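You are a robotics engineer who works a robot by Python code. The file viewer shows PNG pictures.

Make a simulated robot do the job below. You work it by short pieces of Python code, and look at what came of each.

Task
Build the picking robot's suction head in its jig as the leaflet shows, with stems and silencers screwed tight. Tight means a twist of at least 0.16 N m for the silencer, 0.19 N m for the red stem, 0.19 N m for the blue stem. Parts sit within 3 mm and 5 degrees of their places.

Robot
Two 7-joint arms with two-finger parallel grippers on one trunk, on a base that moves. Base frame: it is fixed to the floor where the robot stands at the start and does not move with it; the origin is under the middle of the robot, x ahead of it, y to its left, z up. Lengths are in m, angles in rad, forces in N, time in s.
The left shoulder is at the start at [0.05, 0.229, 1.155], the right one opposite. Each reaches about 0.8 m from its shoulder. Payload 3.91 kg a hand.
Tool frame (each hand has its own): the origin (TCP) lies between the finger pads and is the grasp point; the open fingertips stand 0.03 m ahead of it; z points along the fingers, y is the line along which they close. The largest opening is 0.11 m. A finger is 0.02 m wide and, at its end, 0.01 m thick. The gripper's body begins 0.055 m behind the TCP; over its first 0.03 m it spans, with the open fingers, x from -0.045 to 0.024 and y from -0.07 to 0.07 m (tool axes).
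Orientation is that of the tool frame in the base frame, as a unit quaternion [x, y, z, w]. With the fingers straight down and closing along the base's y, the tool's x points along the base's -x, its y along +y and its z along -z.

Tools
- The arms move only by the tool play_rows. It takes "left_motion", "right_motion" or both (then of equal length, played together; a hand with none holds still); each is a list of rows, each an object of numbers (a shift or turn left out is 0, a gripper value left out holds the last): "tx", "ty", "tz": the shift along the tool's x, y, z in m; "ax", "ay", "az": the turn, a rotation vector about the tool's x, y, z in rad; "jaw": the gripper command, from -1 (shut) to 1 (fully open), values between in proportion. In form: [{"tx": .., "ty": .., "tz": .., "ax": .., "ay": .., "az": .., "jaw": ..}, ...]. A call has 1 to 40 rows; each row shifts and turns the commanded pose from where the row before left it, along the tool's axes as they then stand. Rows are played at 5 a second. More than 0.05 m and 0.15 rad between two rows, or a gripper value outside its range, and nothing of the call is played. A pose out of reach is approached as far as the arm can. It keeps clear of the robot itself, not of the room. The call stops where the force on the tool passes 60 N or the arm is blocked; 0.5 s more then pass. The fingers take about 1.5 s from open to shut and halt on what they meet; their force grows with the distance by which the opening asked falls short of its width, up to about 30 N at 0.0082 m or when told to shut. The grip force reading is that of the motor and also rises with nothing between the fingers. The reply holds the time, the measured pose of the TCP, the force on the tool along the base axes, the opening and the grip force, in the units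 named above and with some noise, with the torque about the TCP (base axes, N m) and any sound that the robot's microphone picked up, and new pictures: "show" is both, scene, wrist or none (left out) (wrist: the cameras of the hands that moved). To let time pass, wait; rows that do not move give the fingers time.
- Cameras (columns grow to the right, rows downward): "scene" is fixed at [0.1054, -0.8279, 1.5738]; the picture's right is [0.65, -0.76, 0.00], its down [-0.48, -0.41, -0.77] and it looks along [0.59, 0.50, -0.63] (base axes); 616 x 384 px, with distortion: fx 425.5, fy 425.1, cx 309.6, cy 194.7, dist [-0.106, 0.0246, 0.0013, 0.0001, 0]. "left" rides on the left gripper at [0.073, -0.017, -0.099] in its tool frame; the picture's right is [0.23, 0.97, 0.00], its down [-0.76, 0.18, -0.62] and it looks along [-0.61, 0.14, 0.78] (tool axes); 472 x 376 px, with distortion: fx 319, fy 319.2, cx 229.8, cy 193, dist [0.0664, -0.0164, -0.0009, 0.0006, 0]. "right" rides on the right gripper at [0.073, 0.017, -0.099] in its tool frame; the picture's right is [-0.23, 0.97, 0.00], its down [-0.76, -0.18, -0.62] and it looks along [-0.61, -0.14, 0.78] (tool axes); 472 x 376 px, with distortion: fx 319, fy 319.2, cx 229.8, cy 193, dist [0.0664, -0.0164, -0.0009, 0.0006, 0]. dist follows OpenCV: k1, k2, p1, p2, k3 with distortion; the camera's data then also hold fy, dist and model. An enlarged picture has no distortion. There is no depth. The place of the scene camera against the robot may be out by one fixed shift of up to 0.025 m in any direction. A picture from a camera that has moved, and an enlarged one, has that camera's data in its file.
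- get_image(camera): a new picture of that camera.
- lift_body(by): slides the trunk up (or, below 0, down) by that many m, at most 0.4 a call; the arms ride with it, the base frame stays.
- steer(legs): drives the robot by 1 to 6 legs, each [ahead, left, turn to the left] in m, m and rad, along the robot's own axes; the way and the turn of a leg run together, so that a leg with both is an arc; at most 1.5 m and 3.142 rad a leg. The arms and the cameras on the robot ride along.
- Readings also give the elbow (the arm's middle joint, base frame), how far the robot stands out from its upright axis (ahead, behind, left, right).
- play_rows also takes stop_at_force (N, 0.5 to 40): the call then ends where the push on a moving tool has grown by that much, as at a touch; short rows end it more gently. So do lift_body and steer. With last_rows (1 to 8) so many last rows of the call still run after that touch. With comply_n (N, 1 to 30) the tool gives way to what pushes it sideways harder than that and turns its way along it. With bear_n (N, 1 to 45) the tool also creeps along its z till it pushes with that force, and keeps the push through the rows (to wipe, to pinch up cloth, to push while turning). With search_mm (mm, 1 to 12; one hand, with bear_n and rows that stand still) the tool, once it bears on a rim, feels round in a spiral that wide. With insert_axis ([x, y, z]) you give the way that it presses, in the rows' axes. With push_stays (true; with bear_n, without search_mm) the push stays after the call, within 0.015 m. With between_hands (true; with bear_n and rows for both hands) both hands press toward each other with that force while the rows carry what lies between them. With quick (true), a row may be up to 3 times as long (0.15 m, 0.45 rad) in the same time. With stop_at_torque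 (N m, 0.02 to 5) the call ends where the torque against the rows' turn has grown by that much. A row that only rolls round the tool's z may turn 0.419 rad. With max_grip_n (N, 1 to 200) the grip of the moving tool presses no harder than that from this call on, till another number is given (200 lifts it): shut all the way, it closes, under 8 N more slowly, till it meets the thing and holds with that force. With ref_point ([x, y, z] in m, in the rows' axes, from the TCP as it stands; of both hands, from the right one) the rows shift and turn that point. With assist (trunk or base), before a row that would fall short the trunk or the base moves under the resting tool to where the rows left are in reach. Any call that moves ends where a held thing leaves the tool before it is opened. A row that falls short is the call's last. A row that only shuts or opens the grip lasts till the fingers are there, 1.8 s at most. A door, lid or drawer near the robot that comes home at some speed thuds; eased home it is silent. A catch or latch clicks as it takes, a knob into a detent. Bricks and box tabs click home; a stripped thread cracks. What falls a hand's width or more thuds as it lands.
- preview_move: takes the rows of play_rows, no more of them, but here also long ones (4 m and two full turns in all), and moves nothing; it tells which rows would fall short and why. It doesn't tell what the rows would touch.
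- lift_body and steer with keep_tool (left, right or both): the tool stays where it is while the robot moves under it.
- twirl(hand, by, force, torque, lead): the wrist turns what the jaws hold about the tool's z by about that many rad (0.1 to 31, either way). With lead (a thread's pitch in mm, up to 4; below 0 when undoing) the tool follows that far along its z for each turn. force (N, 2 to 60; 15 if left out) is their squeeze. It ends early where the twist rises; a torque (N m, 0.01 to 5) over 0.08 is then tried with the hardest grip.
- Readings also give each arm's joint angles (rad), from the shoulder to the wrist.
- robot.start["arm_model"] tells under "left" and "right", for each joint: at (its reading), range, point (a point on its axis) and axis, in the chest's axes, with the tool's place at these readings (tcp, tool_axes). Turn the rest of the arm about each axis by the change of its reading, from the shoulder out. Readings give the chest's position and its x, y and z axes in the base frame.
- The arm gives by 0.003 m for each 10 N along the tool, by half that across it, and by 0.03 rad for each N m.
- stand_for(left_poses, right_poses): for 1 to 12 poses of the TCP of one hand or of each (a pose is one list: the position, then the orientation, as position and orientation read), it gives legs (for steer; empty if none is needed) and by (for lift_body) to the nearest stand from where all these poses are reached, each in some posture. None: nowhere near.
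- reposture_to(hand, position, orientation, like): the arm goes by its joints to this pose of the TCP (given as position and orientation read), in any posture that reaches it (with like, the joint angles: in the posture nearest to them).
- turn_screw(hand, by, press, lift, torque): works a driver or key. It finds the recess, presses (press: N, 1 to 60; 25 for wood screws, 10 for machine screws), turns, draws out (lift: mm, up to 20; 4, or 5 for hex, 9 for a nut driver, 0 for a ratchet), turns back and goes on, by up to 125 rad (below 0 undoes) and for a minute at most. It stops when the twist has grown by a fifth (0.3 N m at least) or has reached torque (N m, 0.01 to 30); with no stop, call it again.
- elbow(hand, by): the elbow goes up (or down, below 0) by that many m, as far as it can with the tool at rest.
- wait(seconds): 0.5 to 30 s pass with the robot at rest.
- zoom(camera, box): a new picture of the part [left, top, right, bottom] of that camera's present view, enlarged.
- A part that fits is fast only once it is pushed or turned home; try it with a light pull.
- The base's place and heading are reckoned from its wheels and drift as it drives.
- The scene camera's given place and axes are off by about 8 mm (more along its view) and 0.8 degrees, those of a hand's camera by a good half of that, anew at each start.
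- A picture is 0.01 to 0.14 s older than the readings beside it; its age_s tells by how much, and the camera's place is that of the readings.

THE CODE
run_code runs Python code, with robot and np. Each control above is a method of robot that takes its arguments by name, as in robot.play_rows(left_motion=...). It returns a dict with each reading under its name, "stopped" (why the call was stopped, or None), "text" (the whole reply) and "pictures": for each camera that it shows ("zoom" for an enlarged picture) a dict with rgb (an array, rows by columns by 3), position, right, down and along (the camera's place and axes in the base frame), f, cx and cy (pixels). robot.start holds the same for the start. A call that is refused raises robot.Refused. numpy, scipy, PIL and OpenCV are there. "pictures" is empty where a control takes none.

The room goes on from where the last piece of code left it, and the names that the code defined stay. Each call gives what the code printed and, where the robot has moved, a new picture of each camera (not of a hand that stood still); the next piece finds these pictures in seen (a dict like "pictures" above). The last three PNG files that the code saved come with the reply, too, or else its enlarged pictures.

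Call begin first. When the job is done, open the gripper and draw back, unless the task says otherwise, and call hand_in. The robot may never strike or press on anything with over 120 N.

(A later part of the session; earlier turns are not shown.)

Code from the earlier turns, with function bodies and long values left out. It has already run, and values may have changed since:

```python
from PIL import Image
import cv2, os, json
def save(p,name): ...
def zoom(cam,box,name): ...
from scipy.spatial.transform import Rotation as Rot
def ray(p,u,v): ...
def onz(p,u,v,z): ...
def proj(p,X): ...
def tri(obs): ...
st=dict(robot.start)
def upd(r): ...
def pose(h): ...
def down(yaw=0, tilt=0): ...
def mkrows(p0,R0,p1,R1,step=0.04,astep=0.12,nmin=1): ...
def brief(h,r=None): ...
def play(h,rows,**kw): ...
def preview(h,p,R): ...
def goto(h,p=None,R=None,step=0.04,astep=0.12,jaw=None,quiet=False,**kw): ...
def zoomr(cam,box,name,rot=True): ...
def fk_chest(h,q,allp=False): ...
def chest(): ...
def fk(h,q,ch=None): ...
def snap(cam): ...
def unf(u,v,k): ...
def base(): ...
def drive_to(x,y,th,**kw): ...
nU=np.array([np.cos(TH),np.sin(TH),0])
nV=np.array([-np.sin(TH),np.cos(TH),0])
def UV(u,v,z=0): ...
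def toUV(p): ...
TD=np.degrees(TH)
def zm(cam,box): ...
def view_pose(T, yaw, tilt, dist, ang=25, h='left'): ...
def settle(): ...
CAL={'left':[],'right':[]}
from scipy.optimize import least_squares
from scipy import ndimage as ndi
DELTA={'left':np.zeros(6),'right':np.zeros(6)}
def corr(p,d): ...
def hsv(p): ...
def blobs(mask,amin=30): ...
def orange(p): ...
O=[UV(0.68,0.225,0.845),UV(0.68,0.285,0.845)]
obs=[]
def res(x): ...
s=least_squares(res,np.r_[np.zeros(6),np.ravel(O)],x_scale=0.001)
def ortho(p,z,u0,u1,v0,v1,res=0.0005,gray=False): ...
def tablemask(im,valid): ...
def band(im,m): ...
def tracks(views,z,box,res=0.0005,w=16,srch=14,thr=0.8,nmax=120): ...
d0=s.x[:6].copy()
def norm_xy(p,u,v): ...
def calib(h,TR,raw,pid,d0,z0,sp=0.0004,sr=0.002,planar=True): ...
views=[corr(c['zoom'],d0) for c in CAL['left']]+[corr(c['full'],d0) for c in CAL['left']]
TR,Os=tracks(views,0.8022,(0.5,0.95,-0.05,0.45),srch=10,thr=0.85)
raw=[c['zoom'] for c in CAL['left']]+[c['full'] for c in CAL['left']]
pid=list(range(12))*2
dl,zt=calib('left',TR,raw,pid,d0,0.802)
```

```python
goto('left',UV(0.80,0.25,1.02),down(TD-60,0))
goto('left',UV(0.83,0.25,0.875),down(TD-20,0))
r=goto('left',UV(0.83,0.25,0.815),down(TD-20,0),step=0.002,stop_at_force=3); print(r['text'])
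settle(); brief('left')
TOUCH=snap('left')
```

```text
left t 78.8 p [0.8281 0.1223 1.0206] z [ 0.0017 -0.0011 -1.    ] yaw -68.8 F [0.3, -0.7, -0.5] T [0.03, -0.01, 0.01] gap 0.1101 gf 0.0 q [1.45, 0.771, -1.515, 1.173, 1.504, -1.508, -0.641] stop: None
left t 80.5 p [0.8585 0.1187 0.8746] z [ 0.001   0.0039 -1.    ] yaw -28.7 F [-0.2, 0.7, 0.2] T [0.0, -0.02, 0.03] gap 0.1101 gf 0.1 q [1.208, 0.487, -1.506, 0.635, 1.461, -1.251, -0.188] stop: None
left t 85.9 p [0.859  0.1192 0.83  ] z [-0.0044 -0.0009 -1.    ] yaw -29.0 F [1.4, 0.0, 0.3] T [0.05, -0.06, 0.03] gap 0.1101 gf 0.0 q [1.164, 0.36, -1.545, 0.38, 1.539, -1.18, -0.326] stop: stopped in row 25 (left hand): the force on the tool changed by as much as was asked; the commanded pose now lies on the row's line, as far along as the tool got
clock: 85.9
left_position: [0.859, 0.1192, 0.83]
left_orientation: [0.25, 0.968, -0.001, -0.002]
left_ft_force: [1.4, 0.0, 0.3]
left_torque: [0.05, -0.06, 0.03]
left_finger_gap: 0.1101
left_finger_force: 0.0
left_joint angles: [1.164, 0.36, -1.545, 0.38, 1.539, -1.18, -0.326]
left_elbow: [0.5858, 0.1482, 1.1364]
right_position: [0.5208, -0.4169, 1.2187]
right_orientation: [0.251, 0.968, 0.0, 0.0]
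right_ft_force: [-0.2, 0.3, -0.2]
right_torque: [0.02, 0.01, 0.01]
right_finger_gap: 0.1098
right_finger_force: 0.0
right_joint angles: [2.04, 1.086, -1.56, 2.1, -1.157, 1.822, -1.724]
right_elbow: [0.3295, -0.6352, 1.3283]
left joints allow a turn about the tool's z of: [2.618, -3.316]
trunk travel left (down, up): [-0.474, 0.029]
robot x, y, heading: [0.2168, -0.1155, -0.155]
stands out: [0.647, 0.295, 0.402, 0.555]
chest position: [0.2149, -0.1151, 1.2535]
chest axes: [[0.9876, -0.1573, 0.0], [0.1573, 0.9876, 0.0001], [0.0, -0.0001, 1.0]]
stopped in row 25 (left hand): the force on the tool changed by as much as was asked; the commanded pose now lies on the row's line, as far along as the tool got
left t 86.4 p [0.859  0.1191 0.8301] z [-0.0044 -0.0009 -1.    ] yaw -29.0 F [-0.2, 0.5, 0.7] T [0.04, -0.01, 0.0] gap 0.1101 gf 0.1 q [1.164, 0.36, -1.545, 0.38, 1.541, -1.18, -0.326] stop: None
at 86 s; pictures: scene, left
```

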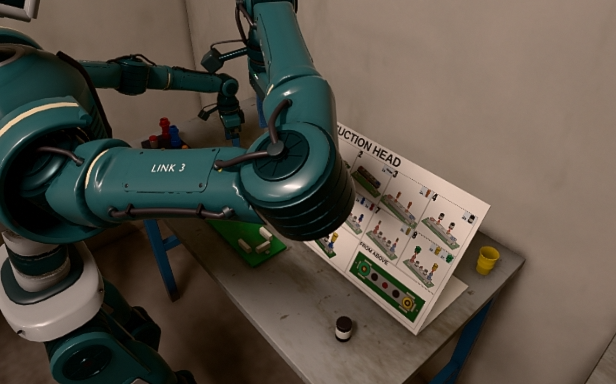

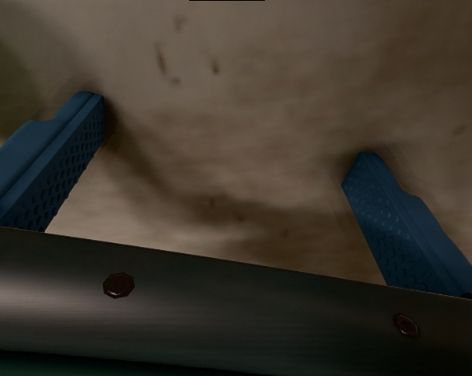

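```python
CAL['left'].append(dict(full=TOUCH,zoom=zm('left',[100,0,360,207]),pose=pose('left')))
for pp,yaw in [(UV(0.81,0.25,0.88),-20),(UV(0.81,0.25,0.90),-60),(UV(0.79,0.22,0.93),20),(UV(0.72,0.22,1.0),0)]:
    goto('left',pp,down(TD+yaw,0)); settle()
    CAL['left'].append(dict(full=snap('left'),zoom=zm('left',[100,0,360,207]),pose=pose('left')))
def calib(h,TR,raw,pid,d0,z0=0.8,sp=0.0004,sr=0.002,fitf=True,verbose=True):
    N=max(pid)+1
    C0=[];P0=[]
    for k in range(N):
        p=corr(raw[pid.index(k)],np.zeros(6)); C0.append(np.stack([p['right'],p['down'],p['along']],1)); P0.append(p['position'])
    C0=np.array(C0);P0=np.array(P0)
    ti=np.array([i for i,t in enumerate(TR) for _ in t]); vi=np.array([pid[b] for t in TR for b,_,_ in t])
    xy=np.array([np.r_[norm_xy(raw[b],u,v),1] for t in TR for b,u,v in t]); cnt=np.bincount(ti)
    def geo(x):
        d=x[:6];z=x[6];e=x[10:].reshape(N,6)
        C=Rot.from_rotvec(e[:,3:]).as_matrix()@C0@Rot.from_rotvec(d[3:]).as_matrix(); P=P0+C0@d[:3]+e[:,:3]
        D=np.einsum('nij,nj->ni',C[vi],xy*[1,1,1+x[9]]); O=P[vi]
        n=np.array([x[7],x[8],1.]); c=np.array([0.7,0,z])
        X=O+D*(((c-O)@n)/(D@n))[:,None]
        M=np.stack([np.bincount(ti,X[:,k])/cnt for k in range(2)],1)
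        return (X[:,:2]-M[ti]),e
    def f(x):
        r,e=geo(x)
        r=r/0.0003; a=np.linalg.norm(r,axis=1,keepdims=True); r=r*np.sqrt(np.log1p(a*a+1e-12)/(a*a+1e-12))
        return np.r_[r.ravel(),e[:,:3].ravel()/sp,e[:,3:].ravel()/sr,x[:3]/0.01,x[3:6]/0.015,x[7:9]/0.001,(x[6]-z0)/0.0003,x[9]/(0.03 if fitf else 1e-5)]
    s=least_squares(f,np.r_[d0,z0,0,0,0,np.zeros(6*N)],x_scale=0.001)
    r,e=geo(s.x); cov=np.linalg.inv(s.jac.T@s.jac)
    print('delta',s.x[:6],'z',s.x[6:9],'df',s.x[9],'sd',np.sqrt(np.diag(cov))[:10],'med res mm',1000*np.median(np.linalg.norm(r,axis=1)),'cost',s.cost)
    if verbose: print((e*1000).round(1))
    return s.x[:6],s.x[9]
n=len(CAL['left'])
raw=[c['zoom'] for c in CAL['left']]+[c['full'] for c in CAL['left']]; pid=list(range(n))*2
TR,Os=tracks([corr(p,dl) for p in raw],0.8,(0.5,1.0,-0.05,0.45),srch=8,thr=0.85); print(len(TR),np.bincount([b for t in TR for b,_,_ in t]))
dlf,df=calib('left',TR,raw,pid,dl)
dl,_=calib('left',TR,raw,pid,dl,fitf=False,verbose=False)
c=CAL['left'][-1]; P,R=c['pose']
for d in (np.zeros(6),dl):
    print(proj(corr(c['full'],d),P+R.apply([[0.01,-0.055,0.03],[-0.01,-0.055,0.03],[0.01,0.055,0.03],[-0.01,0.055,0.03]])))
```

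```text
left t 87.3 p [0.8377 0.1223 0.8793] z [ 0.0029 -0.0049 -1.    ] yaw -29.1 F [0.2, -0.3, 0.4] T [0.02, 0.06, -0.03] gap 0.1101 gf 0.1 q [1.23, 0.621, -1.56, 0.89, 1.473, -1.246, -0.066] stop: None
left t 89.3 p [0.8391 0.1209 0.9004] z [ 0.0023  0.0033 -1.    ] yaw -69.4 F [-0.6, -0.1, -0.5] T [0.01, 0.0, -0.02] gap 0.1101 gf 0.0 q [1.276, 0.642, -1.578, 0.935, 1.484, -1.283, -0.745] stop: None
left t 92.6 p [0.8155 0.0958 0.9303] z [-0.0004  0.004  -1.    ] yaw 11.5 F [-0.1, -0.4, -0.5] T [-0.01, 0.01, 0.01] gap 0.1101 gf 0.0 q [1.302, 0.709, -1.55, 1.164, 1.44, -1.351, 0.826] stop: None
left t 94.1 p [0.7425 0.1055 0.9987] z [ 0.0075 -0.0066 -1.    ] yaw -8.9 F [-0.2, 0.6, 0.2] T [-0.03, 0.03, -0.02] gap 0.1101 gf 0.1 q [1.408, 0.967, -1.55, 1.635, 1.47, -1.457, 0.675] stop: None
311 [ 34  34  42  41  37  64 103  38  22  26  69  33   6  24  28  21  57 100  49  83 118 120 135 164 110  66  81 108  79  11  56  64  44  97]
delta [-0.0014  0.0001  0.0055  0.0034 -0.0023  0.0008] z [ 0.8    -0.0005  0.0001] df 0.0014113540688844531 sd [0.0002 0.0003 0.0005 0.0007 0.0011 0.0013 0.0003 0.0007 0.0007 0.001 ] med res mm 0.20162373925727028 cost 835.2357926421336
[[ 0.1  0.1 -0.2 -0.5  0.3 -0.3]
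 [ 0.5 -0.1 -0.   1.  -1.6 -0.4]
 [ 0.   0.1  0.1  0.6 -0.4 -0. ]
 [ 0.4 -1.  -0.3 -0.5  0.3 -1.3]
 [-0.1 -0.  -0.3  0.2 -2.  -0.4]
 [-0.1 -0.2  0.4 -0.9  0.  -1.1]
 [-0.1  0.1  0.2  0.4  0.1  0. ]
 [-0.7 -0.1  0.1 -0.3  1.1 -0.4]
 [ 0.2 -0.1  0.5  1.4 -1.7  0.1]
 [ 0.3  0.4  0.2 -0.3 -1.4  0.2]
 [ 0.4  0.3 -0.4 -0.1 -0.1 -0.1]
 [ 0.2 -0.   0.2 -0.3 -1.2  0.6]
 [-0.4 -0.3  0.1 -0.7  0.7 -0.5]
 [-0.1 -0.1  0.3 -0.4 -1.2 -0.5]
 [-0.2 -0.1 -0.3  0.8  0.3 -1.5]
 [-0.1  0.4 -0.6  0.8  1.2  3.2]
 [-0.3  0.7 -0.1  1.6  1.4  2.2]]
delta [-0.0014  0.0002  0.0057  0.0035 -0.0024  0.001 ] z [ 0.8    -0.0003  0.0001] df 1.1411353767902289e-07 sd [0.0002 0.0003 0.0005 0.0007 0.0011 0.0013 0.0003 0.0007 0.0007 0.    ] med res mm 0.20315862846690833 cost 836.0410712987923
[[104.716   93.9917]
 [105.6419 136.3355]
 [349.9261 146.4404]
 [331.4945 180.5056]]
[[103.6278  90.444 ]
 [104.7642 134.8507]
 [358.8208 145.0035]
 [339.0654 180.5777]]
at 95 s; pictures: scene, left, 139_zoom.png, 143_zoom.png, 147_zoom.png
```

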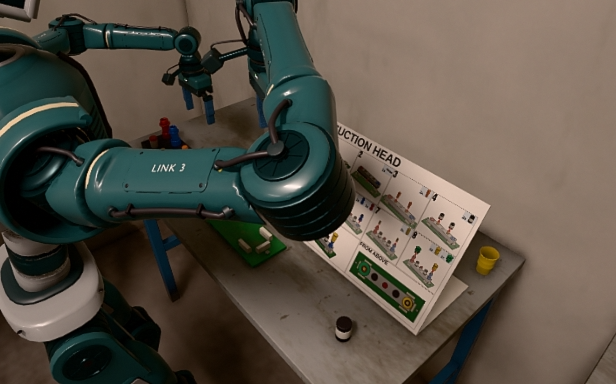

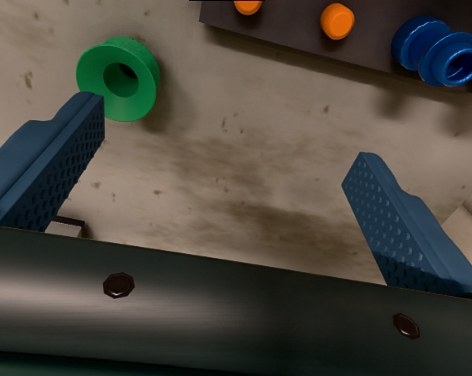

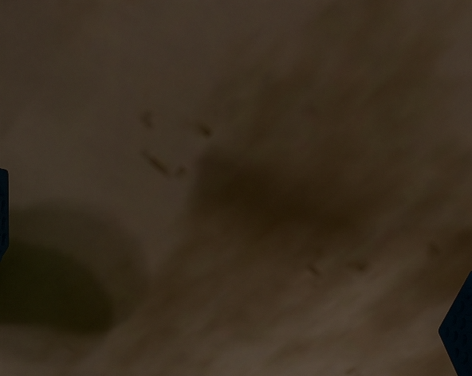

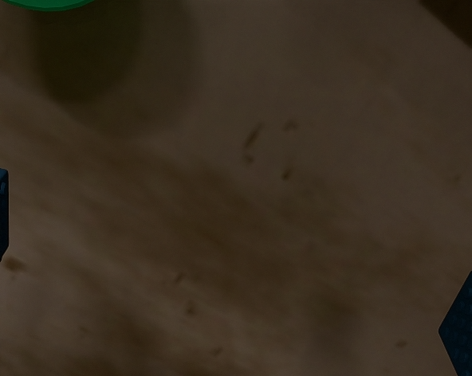

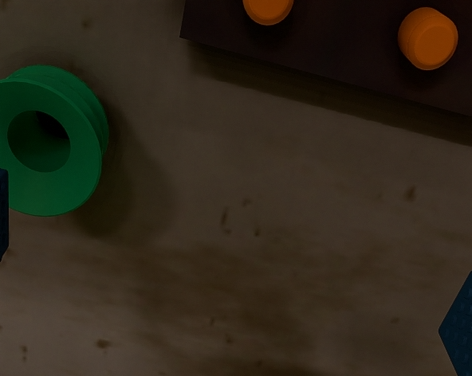

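```python
DELTA['left']=dl
def bright(im,g=0.6):
    im=im.astype(float)/255; im=im/np.percentile(im,99.7); return (np.clip(im,0,1)**g*255).astype(np.uint8)
def show(ps,name='v.png',sc=2,g=0.6,cols=None):
    ims=[cv2.resize(bright(p['rgb'] if isinstance(p,dict) else p,g),None,fx=sc,fy=sc,interpolation=cv2.INTER_CUBIC) for p in ps]
    cols=cols or len(ims)
    while len(ims)%cols: ims.append(np.zeros_like(ims[0]))
    Image.fromarray(np.vstack([np.hstack(ims[i:i+cols]) for i in range(0,len(ims),cols)])).save(name)
F1=zm('left',[50,75,150,155]);F2=zm('left',[320,135,420,215]); show([F1,F2])
FP=pose('left')
```

```text
at 95 s; pictures: v.png
```

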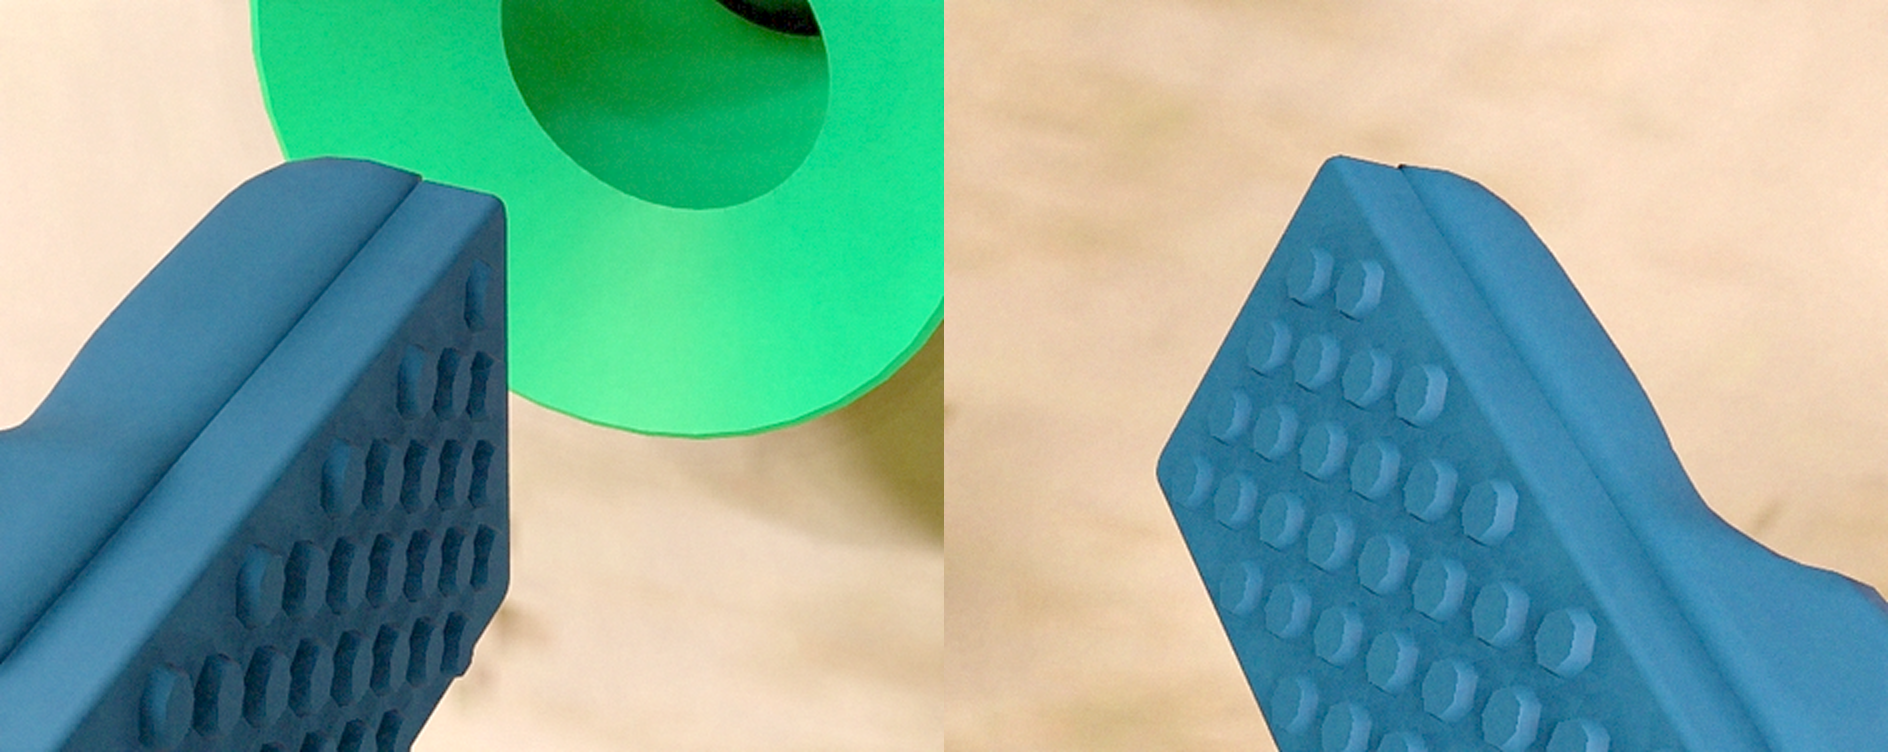

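```python
def intool(p,P,R):
    q=dict(p); Ri=R.inv()
    q['position']=Ri.apply(np.array(p['position'])-P)
    for k in ('right','down','along'): q[k]=Ri.apply(p[k])
    return q
def onplane(p,u,v,ax,val):
    o,d=ray(p,u,v); return o+d*(val-o[ax])/d[ax]
for g in (0.055,0.056):
  for p,pts,s_ in ((F1,[(505,197),(510,595)],-1),(F2,[(389,155),(211,472)],1)):
    q=intool(corr(p,dl),*FP)
    print(g,[onplane(q,(u+.5)/2-.5,(v+.5)/2-.5,1,s_*g) for u,v in pts])
print(q['position'],q['along'],q['right'])
```

```text
0.055 [array([ 0.0078, -0.055 ,  0.03  ]), array([-0.0118, -0.055 ,  0.0299])]
0.055 [array([0.009 , 0.055 , 0.0263]), array([-0.0101,  0.055 ,  0.0264])]
0.056 [array([ 0.0063, -0.056 ,  0.0333]), array([-0.0138, -0.056 ,  0.0332])]
0.056 [array([0.0082, 0.056 , 0.028 ]), array([-0.0112,  0.056 ,  0.0281])]
[ 0.0678 -0.0167 -0.0957] [-0.6052  0.137   0.7842] [0.2225 0.9749 0.0014]
at 95 s; pictures: none, as the robot has not moved
```

```python
goto('left',UV(0.80,0.25,0.98),down(TD,0),quiet=True)
C2=[]
spot=UV(0.815,0.235,0.848)
goto('left',spot+[0,0,0.05],down(TD+120,0),quiet=True)
for yaw in (120,80,40,0,-40,-80,-120,-150):
    goto('left',spot,down(TD+yaw,0)); settle()
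    C2.append(dict(full=snap('left'),zoom=zm('left',[100,10,360,217]),pose=pose('left')))
goto('left',spot+[0,0,0.15],down(TD-150,0),quiet=True)
ims=[bright(ortho(corr(c['zoom'],dl),0.8,0.765,0.865,0.185,0.285,0.00025)[0]) for c in C2]
show(ims,sc=1,g=1,cols=4)
```

```text
left t 100.3 p [0.842  0.1051 0.8499] z [ 0.0005 -0.0028 -1.    ] yaw 110.6 F [0.4, 0.2, 0.3] T [0.01, 0.0, 0.01] gap 0.1101 gf 0.2 q [1.155, 0.517, -1.485, 0.745, 1.412, -1.223, 2.33] stop: None
left t 102.4 p [0.8423 0.1058 0.8471] z [ 0.0016  0.0012 -1.    ] yaw 70.9 F [-1.1, 0.4, -0.3] T [-0.02, 0.0, 0.01] gap 0.1101 gf 0.0 q [1.169, 0.524, -1.522, 0.752, 1.442, -1.211, 1.641] stop: None
left t 104.4 p [0.842  0.1071 0.8476] z [-0.0058 -0.0016 -1.    ] yaw 31.0 F [-0.8, 0.9, -0.4] T [0.0, 0.01, 0.05] gap 0.1101 gf 0.0 q [1.175, 0.515, -1.541, 0.733, 1.464, -1.208, 0.932] stop: None
left t 106.5 p [0.8415 0.1074 0.8476] z [-0.0003 -0.004  -1.    ] yaw -9.1 F [-0.5, 0.7, -0.4] T [-0.02, -0.01, 0.0] gap 0.1101 gf 0.1 q [1.164, 0.524, -1.518, 0.752, 1.44, -1.208, 0.244] stop: None
left t 108.5 p [0.8399 0.1077 0.8484] z [-0.001   0.0026 -1.    ] yaw -49.0 F [-1.3, -0.2, 0.7] T [-0.01, 0.0, 0.01] gap 0.1101 gf 0.0 q [1.185, 0.527, -1.559, 0.763, 1.466, -1.208, -0.443] stop: None
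left t 110.6 p [0.8421 0.1042 0.8487] z [-0.      0.0028 -1.    ] yaw -88.9 F [0.6, -0.4, 0.2] T [0.03, 0.01, 0.01] gap 0.1101 gf 0.0 q [1.185, 0.513, -1.566, 0.744, 1.473, -1.203, -1.147] stop: None
left t 112.7 p [0.8419 0.1069 0.8484] z [ 0.0053 -0.0019 -1.    ] yaw -128.6 F [0.8, -0.5, 0.1] T [-0.03, 0.01, -0.01] gap 0.1101 gf 0.0 q [1.19, 0.52, -1.587, 0.747, 1.494, -1.185, -1.843] stop: None
left t 114.5 p [0.8414 0.1064 0.8486] z [-0.0027  0.0036 -1.    ] yaw -159.4 F [-0.4, 0.0, 0.1] T [0.0, 0.01, -0.02] gap 0.1101 gf 0.0 q [1.183, 0.515, -1.567, 0.74, 1.475, -1.201, -2.379] stop: None
at 116 s; pictures: scene, left, v.png
```

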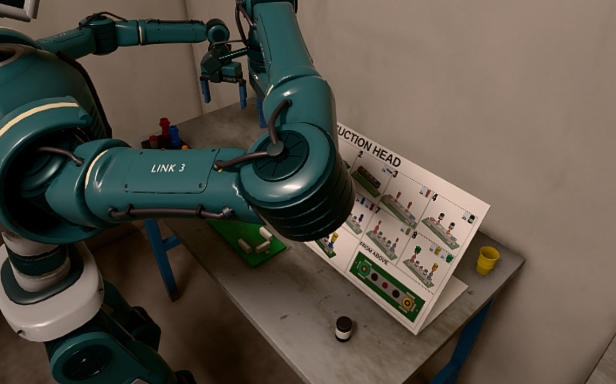

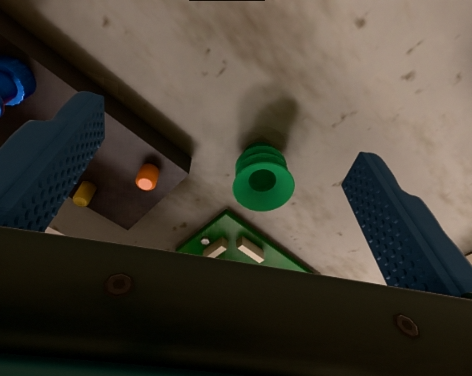

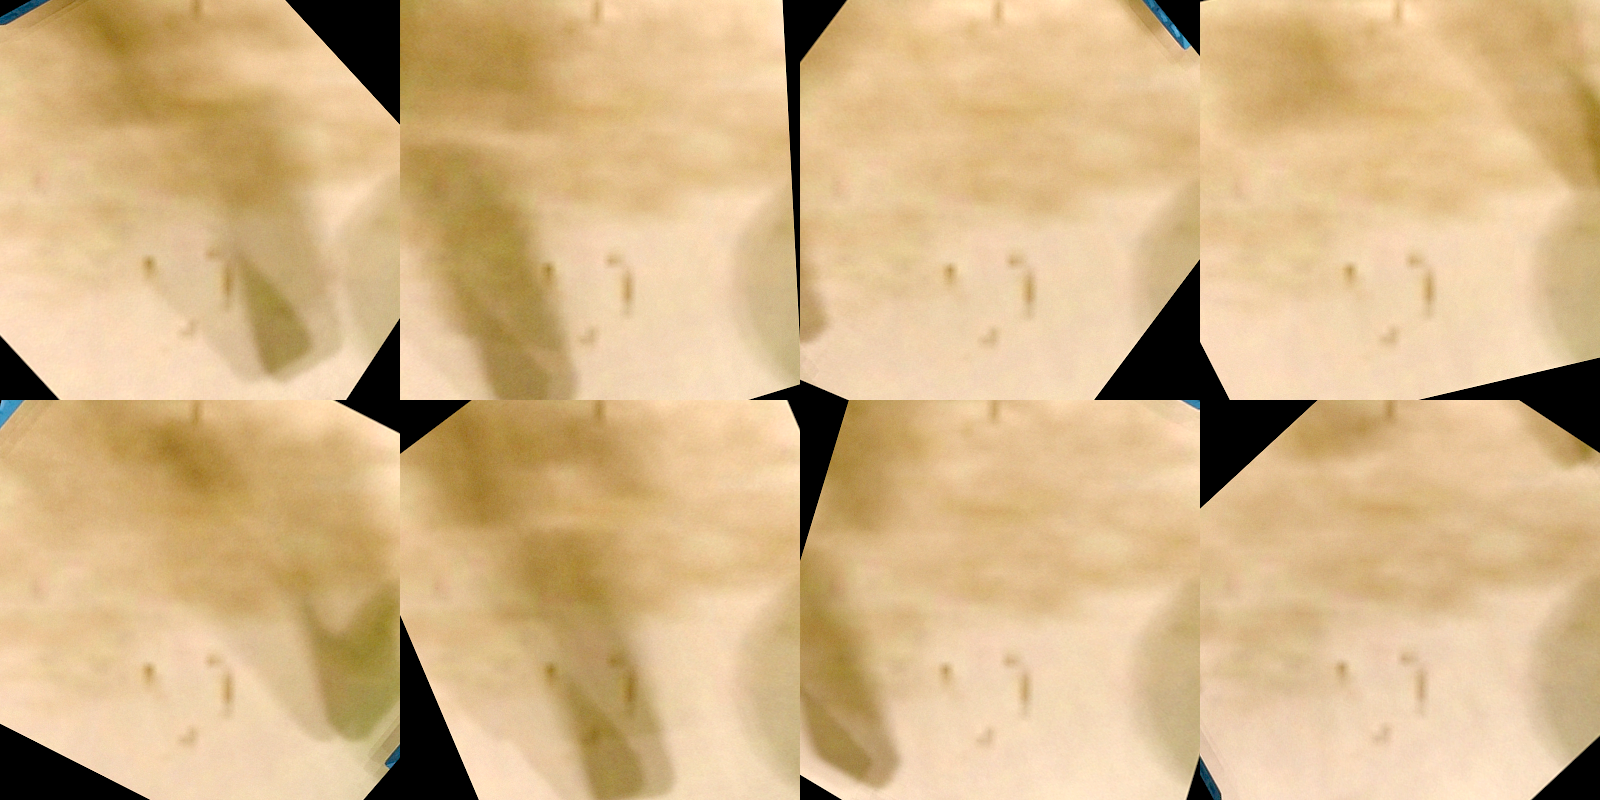

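```python
CAL['left']+=C2
n=len(CAL['left'])
raw=[c['zoom'] for c in CAL['left']]+[c['full'] for c in CAL['left']]; pid=list(range(n))*2
TR,Os=tracks([corr(p,dl) for p in raw],0.8,(0.5,1.0,-0.05,0.45),srch=8,thr=0.88); print(len(TR),np.bincount([b for t in TR for b,_,_ in t]))
dl,_=calib('left',TR,raw,pid,dl,fitf=False); DELTA['left']=dl
goto('left',UV(0.66,0.22,1.15),down(TD-40,0))
T=UV(0.6,-0.34,0.8)
for yaw,tilt,dist in [(-20,0,0.33),(-60,0,0.3),(-100,10,0.3),(-150,0,0.30),(-200,0,0.3),(-240,0,0.3),(-120,0,0.24),(-40,15,0.24)]:
    p,R=view_pose(T,TD+yaw,tilt,dist,h='right'); print(toUV(p))
print(st['right_joint angles'],toUV(pose('right')[0]))
```

```text
311 [ 34  30  36  42  39  49  91  30  22  30  60  25  14  33  40  66  70   8  13  27  18  12   9  25  24 100  45  82 118 124 130 122 100  68  75  88  73  18  72
  89 119 145  31  34  39  27  40  37  52  33]
delta [-0.0011  0.0007  0.0051  0.004  -0.0025  0.001 ] z [0.8    0.0003 0.0002] df 1.4231756236418186e-07 sd [0.0002 0.0002 0.0003 0.0006 0.0009 0.0011 0.0003 0.0006 0.0006 0.    ] med res mm 0.17810470475065726 cost 965.9755433095348
[[ 0.1  0.4 -0.1 -0.2  0.5 -0.4]
 [ 0.6  0.1  0.   1.2 -1.5 -0.4]
 [ 0.   0.3  0.2  1.4 -0.5  0.1]
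 [ 0.3 -0.9 -0.3 -0.4  0.4 -1.1]
 [-0.2  0.1 -0.3  0.1 -2.  -0.8]
 [-0.2 -0.2  0.4 -0.9 -0.2 -1.2]
 [-0.1  0.   0.1  0.4 -0.1 -0.1]
 [-0.6 -0.1  0.1 -0.4  1.1 -0.7]
 [ 0.2 -0.1  0.4  1.  -2.2  0.1]
 [ 0.5  0.3  0.3 -0.1 -1.5 -0.1]
 [ 0.5  0.2 -0.3  0.1  0.  -0.4]
 [ 0.1 -0.2  0.2 -0.1 -1.3  0.3]
 [-0.2 -0.2  0.1 -0.6  1.1 -0.8]
 [ 0.2 -0.3  0.1  0.  -0.7 -0.2]
 [-0.  -0.  -0.4  1.3  0.3 -0.9]
 [ 0.2  0.4 -0.9  0.2  0.4  2.1]
 [-0.3  0.8 -0.2  1.1  0.9  1.6]
 [-0.5 -0.1  0.4  0.8  1.7  1.4]
 [ 0.1 -0.2  0.  -0.5 -1.5  1. ]
 [ 0.2  0.  -0.  -0.1 -0.2 -0.3]
 [-0.2 -0.   0.4  0.4 -0.5  1.1]
 [-0.2  0.2  0.4  0.4 -0.2 -1.4]
 [-0.   0.5 -0.2  1.3 -0.4  0.4]
 [-0.1 -0.2 -0.1 -0.  -1.1  0.5]
 [-0.4 -0.9 -0.2 -0.8  0.3  0.4]]
left t 119.9 p [0.6859 0.1166 1.1501] z [ 0.0081 -0.0015 -1.    ] yaw -48.8 F [-0.1, 0.4, 0.0] T [-0.04, 0.02, -0.03] gap 0.1101 gf 0.2 q [1.714, 1.101, -1.461, 1.873, 1.698, -1.772, 0.096] stop: None
[ 0.5387 -0.3148  0.9995]
[ 0.5741 -0.2931  0.9724]
[ 0.6049 -0.3177  0.9791]
[ 0.6469 -0.3141  0.9724]
[ 0.65   -0.3592  0.9724]
[ 0.6259 -0.3869  0.9724]
[ 0.6118 -0.3142  0.9181]
[ 0.6008 -0.3441  0.9214]
[2.044, 1.084, -1.559, 2.096, -1.154, 1.826, -1.724] [ 0.579  -0.3314  1.2187]
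at 120 s; pictures: scene, left
```

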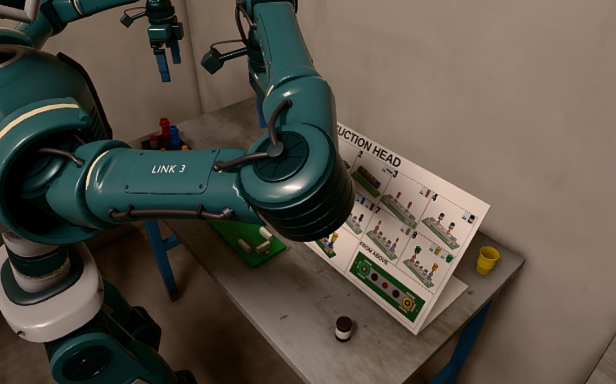

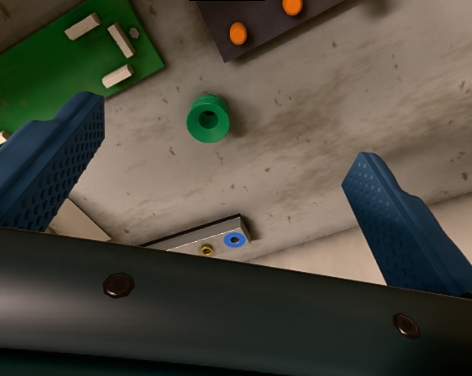

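```python
def rec(h): settle(); CAL[h].append(dict(full=snap(h),zoom=zm(h,[110,0,340,183]),pose=pose(h)))
for yaw,tilt,dist in [(-20,0,0.33),(10,10,0.30),(-60,0,0.3),(-100,10,0.3),(-150,0,0.30),(-200,0,0.3),(-240,0,0.3),(-180,0,0.24),(-120,0,0.24),(-40,15,0.24)]:
    p,R=view_pose(T,TD+yaw,tilt,dist,h='right')
    goto('right',p,R); rec('right')
spot=UV(0.595,-0.345,0.85)
goto('right',spot+[0,0,0.05],down(TD+20,0),quiet=True)
for yaw in (20,-30,-80,-130,-180,-230):
    goto('right',spot,down(TD+yaw,0)); rec('right')
goto('right',spot+[0,0,0.15],down(TD-230,0),quiet=True)
goto('right',spot+[0,0,0.15],down(TD-100,0),quiet=True)
n=len(CAL['right'])
raw=[c['zoom'] for c in CAL['right']]+[c['full'] for c in CAL['right']]; pid=list(range(n))*2
dr=np.zeros(6)
for srch in (20,8):
    TR,Os=tracks([corr(p,dr) for p in raw],0.8,(0.47,0.75,-0.62,-0.1),srch=srch,thr=0.85); print(len(TR),np.bincount([b for t in TR for b,_,_ in t]))
    dr,_=calib('right',TR,raw,pid,dr,fitf=False,verbose=srch==8)
DELTA['right']=dr
show([bright(ortho(corr(c['full'],dr),0.8,0.52,0.68,-0.425,-0.265,0.0005)[0]) for c in CAL['right']],sc=1,g=1,cols=6)
```

```text
right t 122.3 p [ 0.484  -0.3955  1.0009] z [ 0.  0. -1.] yaw -29.1 F [-0.8, -0.1, 0.2] T [0.02, -0.02, -0.01] gap 0.1098 gf 0.1 q [1.581, 1.15, -1.855, 2.363, -1.766, 1.375, -1.56] stop: None
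right t 124.9 p [ 0.5181 -0.4254  0.9788] z [-0.1753 -0.0076 -0.9845] yaw 1.1 F [0.2, -0.7, 0.1] T [-0.01, 0.02, -0.01] gap 0.1098 gf 0.1 q [1.546, 1.065, -1.861, 2.077, -1.604, 1.426, -2.309] stop: None
right t 128.1 p [ 0.5205 -0.3804  0.9739] z [ 0.005   0.0038 -1.    ] yaw -68.6 F [0.5, -1.3, 0.8] T [0.05, -0.02, -0.02] gap 0.1098 gf 0.0 q [1.545, 1.014, -1.871, 2.22, -1.782, 1.318, -0.866] stop: None
right t 130.5 p [ 0.5504 -0.4079  0.9787] z [ 0.0533  0.1653 -0.9848] yaw -108.9 F [-0.3, 0.4, 0.9] T [-0.02, 0.0, -0.01] gap 0.1098 gf 0.0 q [1.475, 1.136, -1.782, 2.107, -1.686, 1.178, -0.426] stop: None
right t 133.0 p [ 0.5898 -0.4096  0.9727] z [-0.0039 -0.0007 -1.    ] yaw -159.3 F [-0.3, -0.2, 1.4] T [0.0, -0.02, 0.03] gap 0.1098 gf 0.0 q [1.478, 0.941, -1.772, 1.934, -1.723, 1.337, 0.496] stop: None
right t 135.4 p [ 0.5869 -0.4559  0.9707] z [-0.0014  0.0024 -1.    ] yaw 151.3 F [-0.7, 0.5, 0.0] T [0.01, 0.01, -0.01] gap 0.1098 gf 0.0 q [1.431, 1.054, -1.712, 1.906, -1.724, 1.347, 1.216] stop: None
right t 137.5 p [ 0.5593 -0.4783  0.9735] z [ 0.0028  0.0005 -1.    ] yaw 110.5 F [-0.4, 0.0, 0.5] T [0.04, -0.04, -0.01] gap 0.1098 gf 0.0 q [1.419, 1.175, -1.705, 1.988, -1.74, 1.342, 1.89] stop: None
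right t 140.1 p [ 0.5676 -0.4315  0.9182] z [-0.0043 -0.0037 -1.    ] yaw 171.7 F [0.1, 0.0, -0.2] T [-0.01, -0.02, -0.01] gap 0.1098 gf 0.1 q [1.37, 1.002, -1.815, 1.934, -1.831, 1.234, 0.979] stop: None
right t 142.7 p [ 0.5571 -0.4039  0.9197] z [ 0.0045  0.0044 -1.    ] yaw -128.7 F [-0.4, 0.0, 0.8] T [-0.03, -0.02, 0.04] gap 0.1098 gf 0.0 q [1.445, 0.96, -1.918, 2.005, -1.841, 1.194, 0.056] stop: None
right t 146.1 p [ 0.54   -0.4326  0.9219] z [-0.1673  0.1977 -0.9659] yaw -48.8 F [-0.1, 0.2, 0.2] T [-0.02, -0.05, 0.01] gap 0.1098 gf 0.0 q [1.407, 1.059, -1.88, 1.868, -1.51, 1.182, -1.693] stop: None
right t 149.8 p [ 0.5332 -0.4336  0.8498] z [-0.002  -0.0002 -1.    ] yaw 11.0 F [1.1, -0.4, -0.2] T [0.0, -0.03, 0.01] gap 0.1098 gf 0.0 q [1.346, 0.984, -2.037, 1.927, -1.963, 1.025, -2.407] stop: None
right t 152.2 p [ 0.5354 -0.4322  0.8501] z [-0.0043  0.0058 -1.    ] yaw -39.0 F [0.0, -0.2, 0.2] T [-0.02, -0.03, 0.01] gap 0.1098 gf 0.2 q [1.292, 1.0, -1.955, 1.923, -1.963, 1.058, -1.562] stop: None
right t 154.6 p [ 0.535  -0.4318  0.85  ] z [-0.0042 -0.0015 -1.    ] yaw -89.0 F [0.3, -0.3, 0.9] T [-0.01, 0.04, -0.05] gap 0.1098 gf 0.1 q [1.194, 1.014, -1.833, 1.925, -1.993, 1.117, -0.709] stop: None
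right t 157.0 p [ 0.5342 -0.4338  0.8496] z [ 0.0026 -0.0012 -1.    ] yaw -138.9 F [0.4, 0.5, 0.4] T [0.01, -0.01, 0.0] gap 0.1098 gf 0.0 q [1.103, 1.028, -1.731, 1.923, -2.026, 1.147, 0.14] stop: None
right t 159.4 p [ 0.5348 -0.4336  0.8496] z [ 0.0018 -0.0022 -1.    ] yaw 170.7 F [0.6, -0.2, -0.5] T [0.03, -0.03, -0.04] gap 0.1098 gf 0.0 q [1.035, 1.031, -1.641, 1.927, -2.04, 1.187, 1.002] stop: None
right t 161.9 p [ 0.5347 -0.4332  0.8497] z [ 0.001   0.0017 -1.    ] yaw 121.1 F [-0.3, -0.4, -0.2] T [0.0, -0.05, -0.03] gap 0.1098 gf 0.1 q [0.944, 1.03, -1.534, 1.922, -2.065, 1.222, 1.845] stop: None
code22:11: RuntimeWarning: overflow encountered in cast
  mx=(p['f']*x+p['cx']).astype(np.float32); my=(p.get('fy',p['f'])*y+p['cy']).astype(np.float32)
211 [54 37 49 35 41 40 30 23 21 16  6  3  1  8  7  1 85 73 83 77 54 57 39 54 47 57 35 36 26 20 19 21]
delta [ 0.0048 -0.0007  0.0032  0.0018  0.0106  0.0019] z [ 0.8    -0.0003 -0.0002] df 8.58808397373944e-08 sd [0.0005 0.0004 0.0006 0.0009 0.0029 0.004  0.0003 0.0008 0.0008 0.    ] med res mm 0.18651625823254053 cost 817.3748956452353
145 [44 34 35 27 42 37 38 28 21  9  1  1  0  1  6  0 78 75 70 64 62 66 63 53 50 50 25 22 16 21 13 15]
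delta [ 0.005  -0.0007  0.0034  0.0019  0.0097  0.0033] z [ 0.8    -0.0002 -0.0007] df 5.6908979910391184e-08 sd [0.0005 0.0003 0.0006 0.0009 0.0029 0.0039 0.0003 0.0007 0.0007 0.    ] med res mm 0.19925125167795835 cost 431.5913917957308
[[-0.  -0.2 -0.  -1.   0.9 -1.7]
 [ 0.3 -0.   0.5 -0.5 -2.4  0.8]
 [-0.4  0.2 -0.  -0.3  0.9 -0.6]
 [ 0.3  0.1  0.3  0.6 -1.4  0.9]
 [-0.3 -0.2 -0.5 -0.5  0.1 -1.2]
 [ 0.   0.1 -0.3 -0.3 -0.8  1.2]
 [-0.3  0.4 -0.1  1.1  0.4 -0.2]
 [ 0.2 -0.4 -0.8 -2.2 -2.9  0.7]
 [ 0.1  0.6  0.5  0.4  1.3  0.2]
 [ 0.5  0.5 -0.1  2.3 -2.3 -0.7]
 [-0.1 -0.2 -0.3 -0.2  1.  -1.1]
 [-0.3 -0.3  0.5 -1.8  0.8 -0.3]
 [-0.1 -0.5 -0.1 -0.8 -0.4 -0.1]
 [-0.1  0.   0.2 -0.1  1.2  0.5]
 [ 0.1  0.   0.2  0.5  0.2  0.8]
 [-0.  -0.2  0.1 -0.5  0.4  0.2]]
at 168 s; pictures: scene, right, v.png
```

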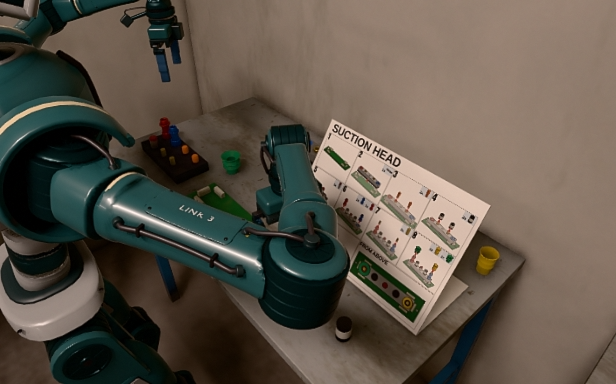

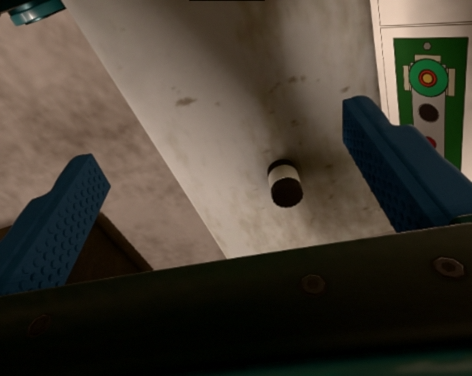

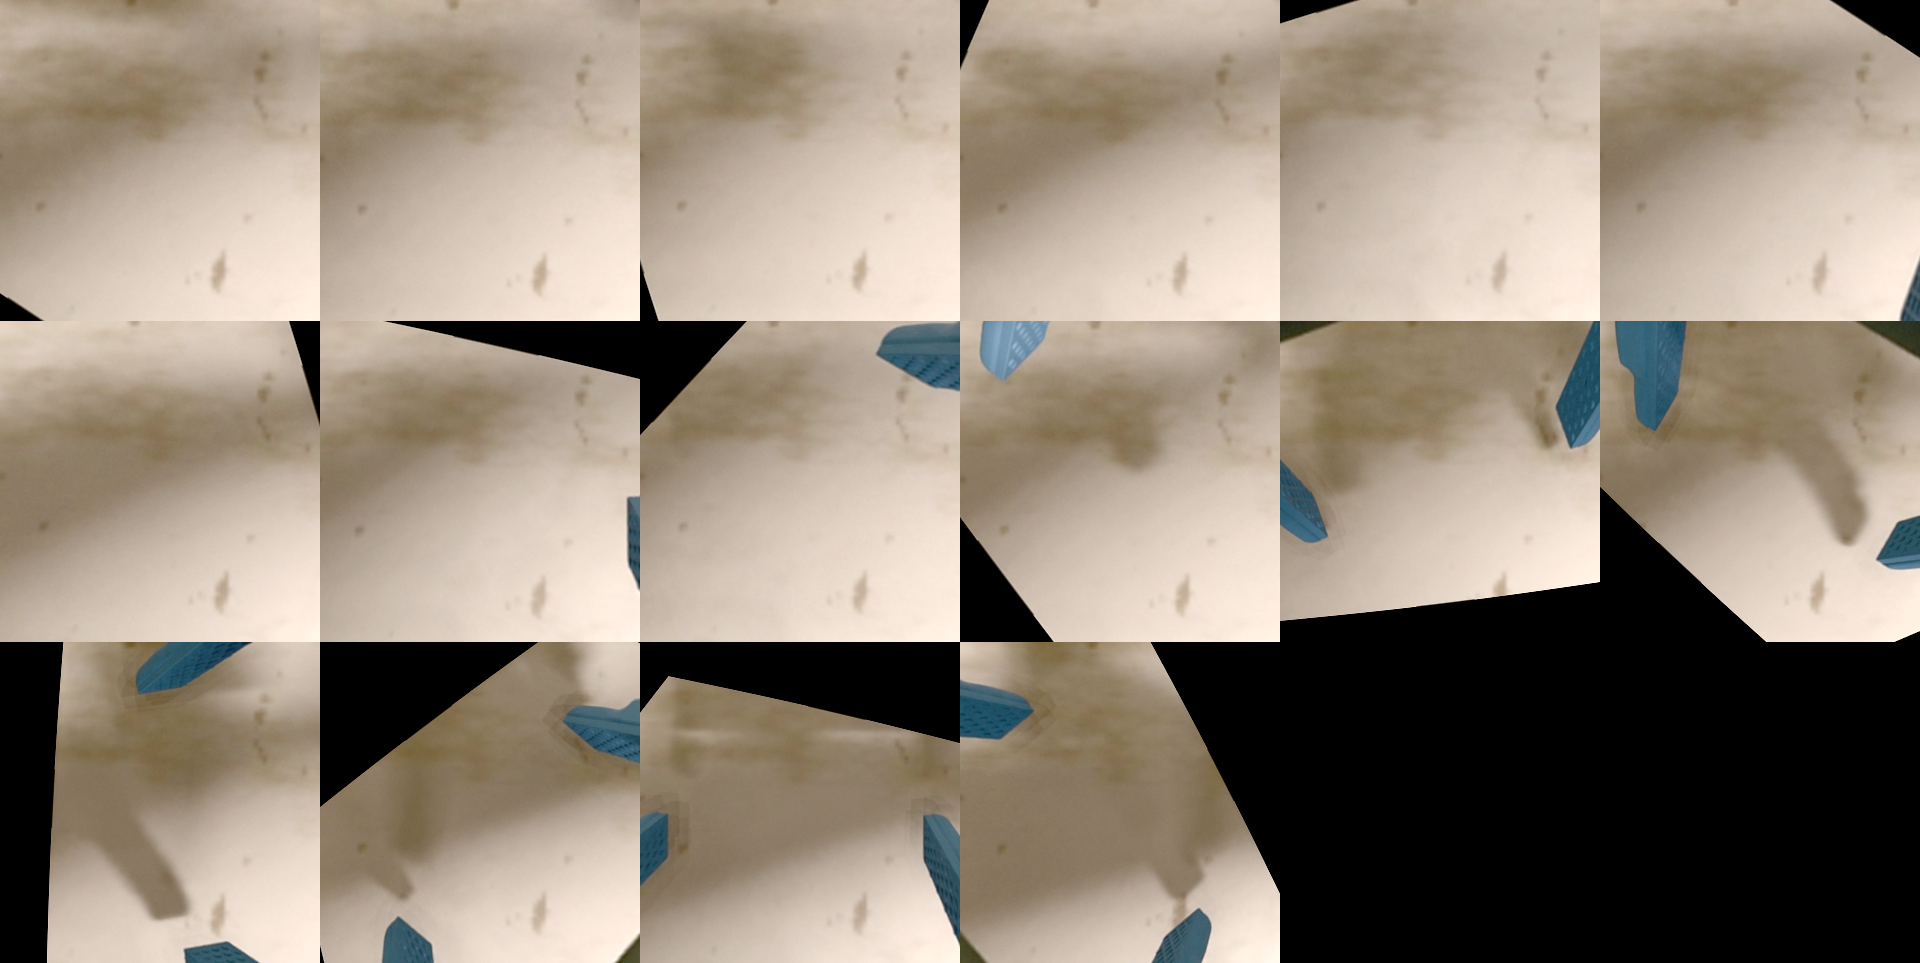

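```python
def csnap(h): return corr(snap(h),DELTA[h])
def czoom(h,X,half=0.03):
    """zoom round world point X; half = half width in m"""
    p=csnap(h); u,v=proj(p,X); d=(np.array(X)-p['position'])@p['along']; w=max(half/d*319,20); hh=w*376/472
    l,t=np.clip(u-w,0,472-2*w),np.clip(v-hh,0,376-2*hh)
    return corr(zm(h,[l,t,l+2*w,t+2*hh]),DELTA[h])
def brief(h,r=None):
    p,R=pose(h)
    z=R.apply([0,0,1]);y=R.apply([0,1,0])
    print(h[0],'t',st['clock'],'uvz',toUV(p),'z',toUV(z).round(3),'yaw %.1f'%((np.degrees(np.arctan2(-y[0],y[1]))-TD+180)%360-180),'F',toUV(np.array(st[h+'_ft_force'])).round(1),'T',toUV(np.array(st[h+'_torque'])).round(2),'gap',st[h+'_finger_gap'],'gf',st[h+'_finger_force'],'q',np.round(st[h+'_joint angles'],2),'el',toUV(np.array(st[h+'_elbow'])).round(2),('STOP: '+st['stopped']) if st['stopped'] else '')
SIL1=UV(0.61,-0.475,0.82)
SV=[]
for yaw,tilt in ((-100,-10),(-30,0)):
    p,R=view_pose(SIL1,TD+yaw,tilt,0.24,ang=30,h='right'); goto('right',p,R); settle(); SV.append(czoom('right',SIL1,0.04))
goto('right',UV(0.5,-0.45,1.15),down(TD-40,0))
JV=[]
JC=UV(0.6,-0.055,0.81)
for T,yaw,tilt in ((JC+nV*0.11,0,15),(JC,0,15),(JC-nV*0.11,0,15)):
    p,R=view_pose(T,TD+yaw,tilt,0.30,ang=22); goto('left',p,R); settle(); JV.append((csnap('left'),czoom('left',T,0.07)))
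show(SV,'s.png')
show([bright(ortho(JV[i][1],0.81,0.53,0.68,v0,v0+0.15,0.0002)[0]) for i,v0 in ((0,-0.02),(2,-0.24))],'j.png',sc=1,g=1)
```

```text
r t 168.9 uvz [ 0.6182 -0.4107  0.9194] z [-0.029 -0.167 -0.985] yaw -100.1 F [-0.2 -0.6  0.9] T [-0.02 -0.01  0.  ] gap 0.1098 gf 0.0 q [ 1.15  1.12 -1.56  1.93 -1.97  1.44 -0.53] el [ 0.42 -0.58  1.19] 
r t 172.1 uvz [ 0.5664 -0.4541  0.9275] z [-0.006  0.001 -1.   ] yaw -30.0 F [ 0.5 -1.2  0.1] T [-0.01  0.02  0.02] gap 0.1098 gf 0.0 q [ 1.12  1.42 -1.57  2.05 -1.84  1.22 -1.95] el [ 0.34 -0.62  1.23] 
r t 174.2 uvz [ 0.5019 -0.451   1.1507] z [ 0.005 -0.005 -1.   ] yaw -39.9 F [0.2 0.4 0. ] T [-0.03 -0.04  0.01] gap 0.1098 gf 0.1 q [ 1.46  1.68 -1.1   2.34 -1.31  1.82 -1.75] el [ 0.27 -0.62  1.26] 
l t 176.3 uvz [0.609  0.055  0.9935] z [-0.264 -0.003 -0.964] yaw 0.1 F [-0.8 -0.1  0.4] T [-0.02  0.01  0.02] gap 0.1101 gf 0.0 q [ 1.42  0.68 -1.63  1.86  1.66 -1.55  1.18] el [0.53 0.32 1.21] 
l t 177.8 uvz [ 0.6069 -0.057   0.9914] z [-0.259  0.001 -0.966] yaw 0.3 F [-0.9  0.2 -0.5] T [-0.    0.02  0.01] gap 0.1101 gf 0.1 q [ 1.42  0.34 -1.63  1.69  1.68 -1.54  1.36] el [0.58 0.23 1.21] 
l t 179.3 uvz [ 0.6081 -0.1645  0.9926] z [-0.261  0.002 -0.965] yaw -0.3 F [ 0.3  0.9 -0.4] T [ 0.02 -0.05  0.01] gap 0.1101 gf 0.1 q [ 1.41 -0.01 -1.62  1.38  1.68 -1.55  1.38] el [0.59 0.13 1.2 ]
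at 180 s; pictures: scene, right, left, s.png, j.png
```

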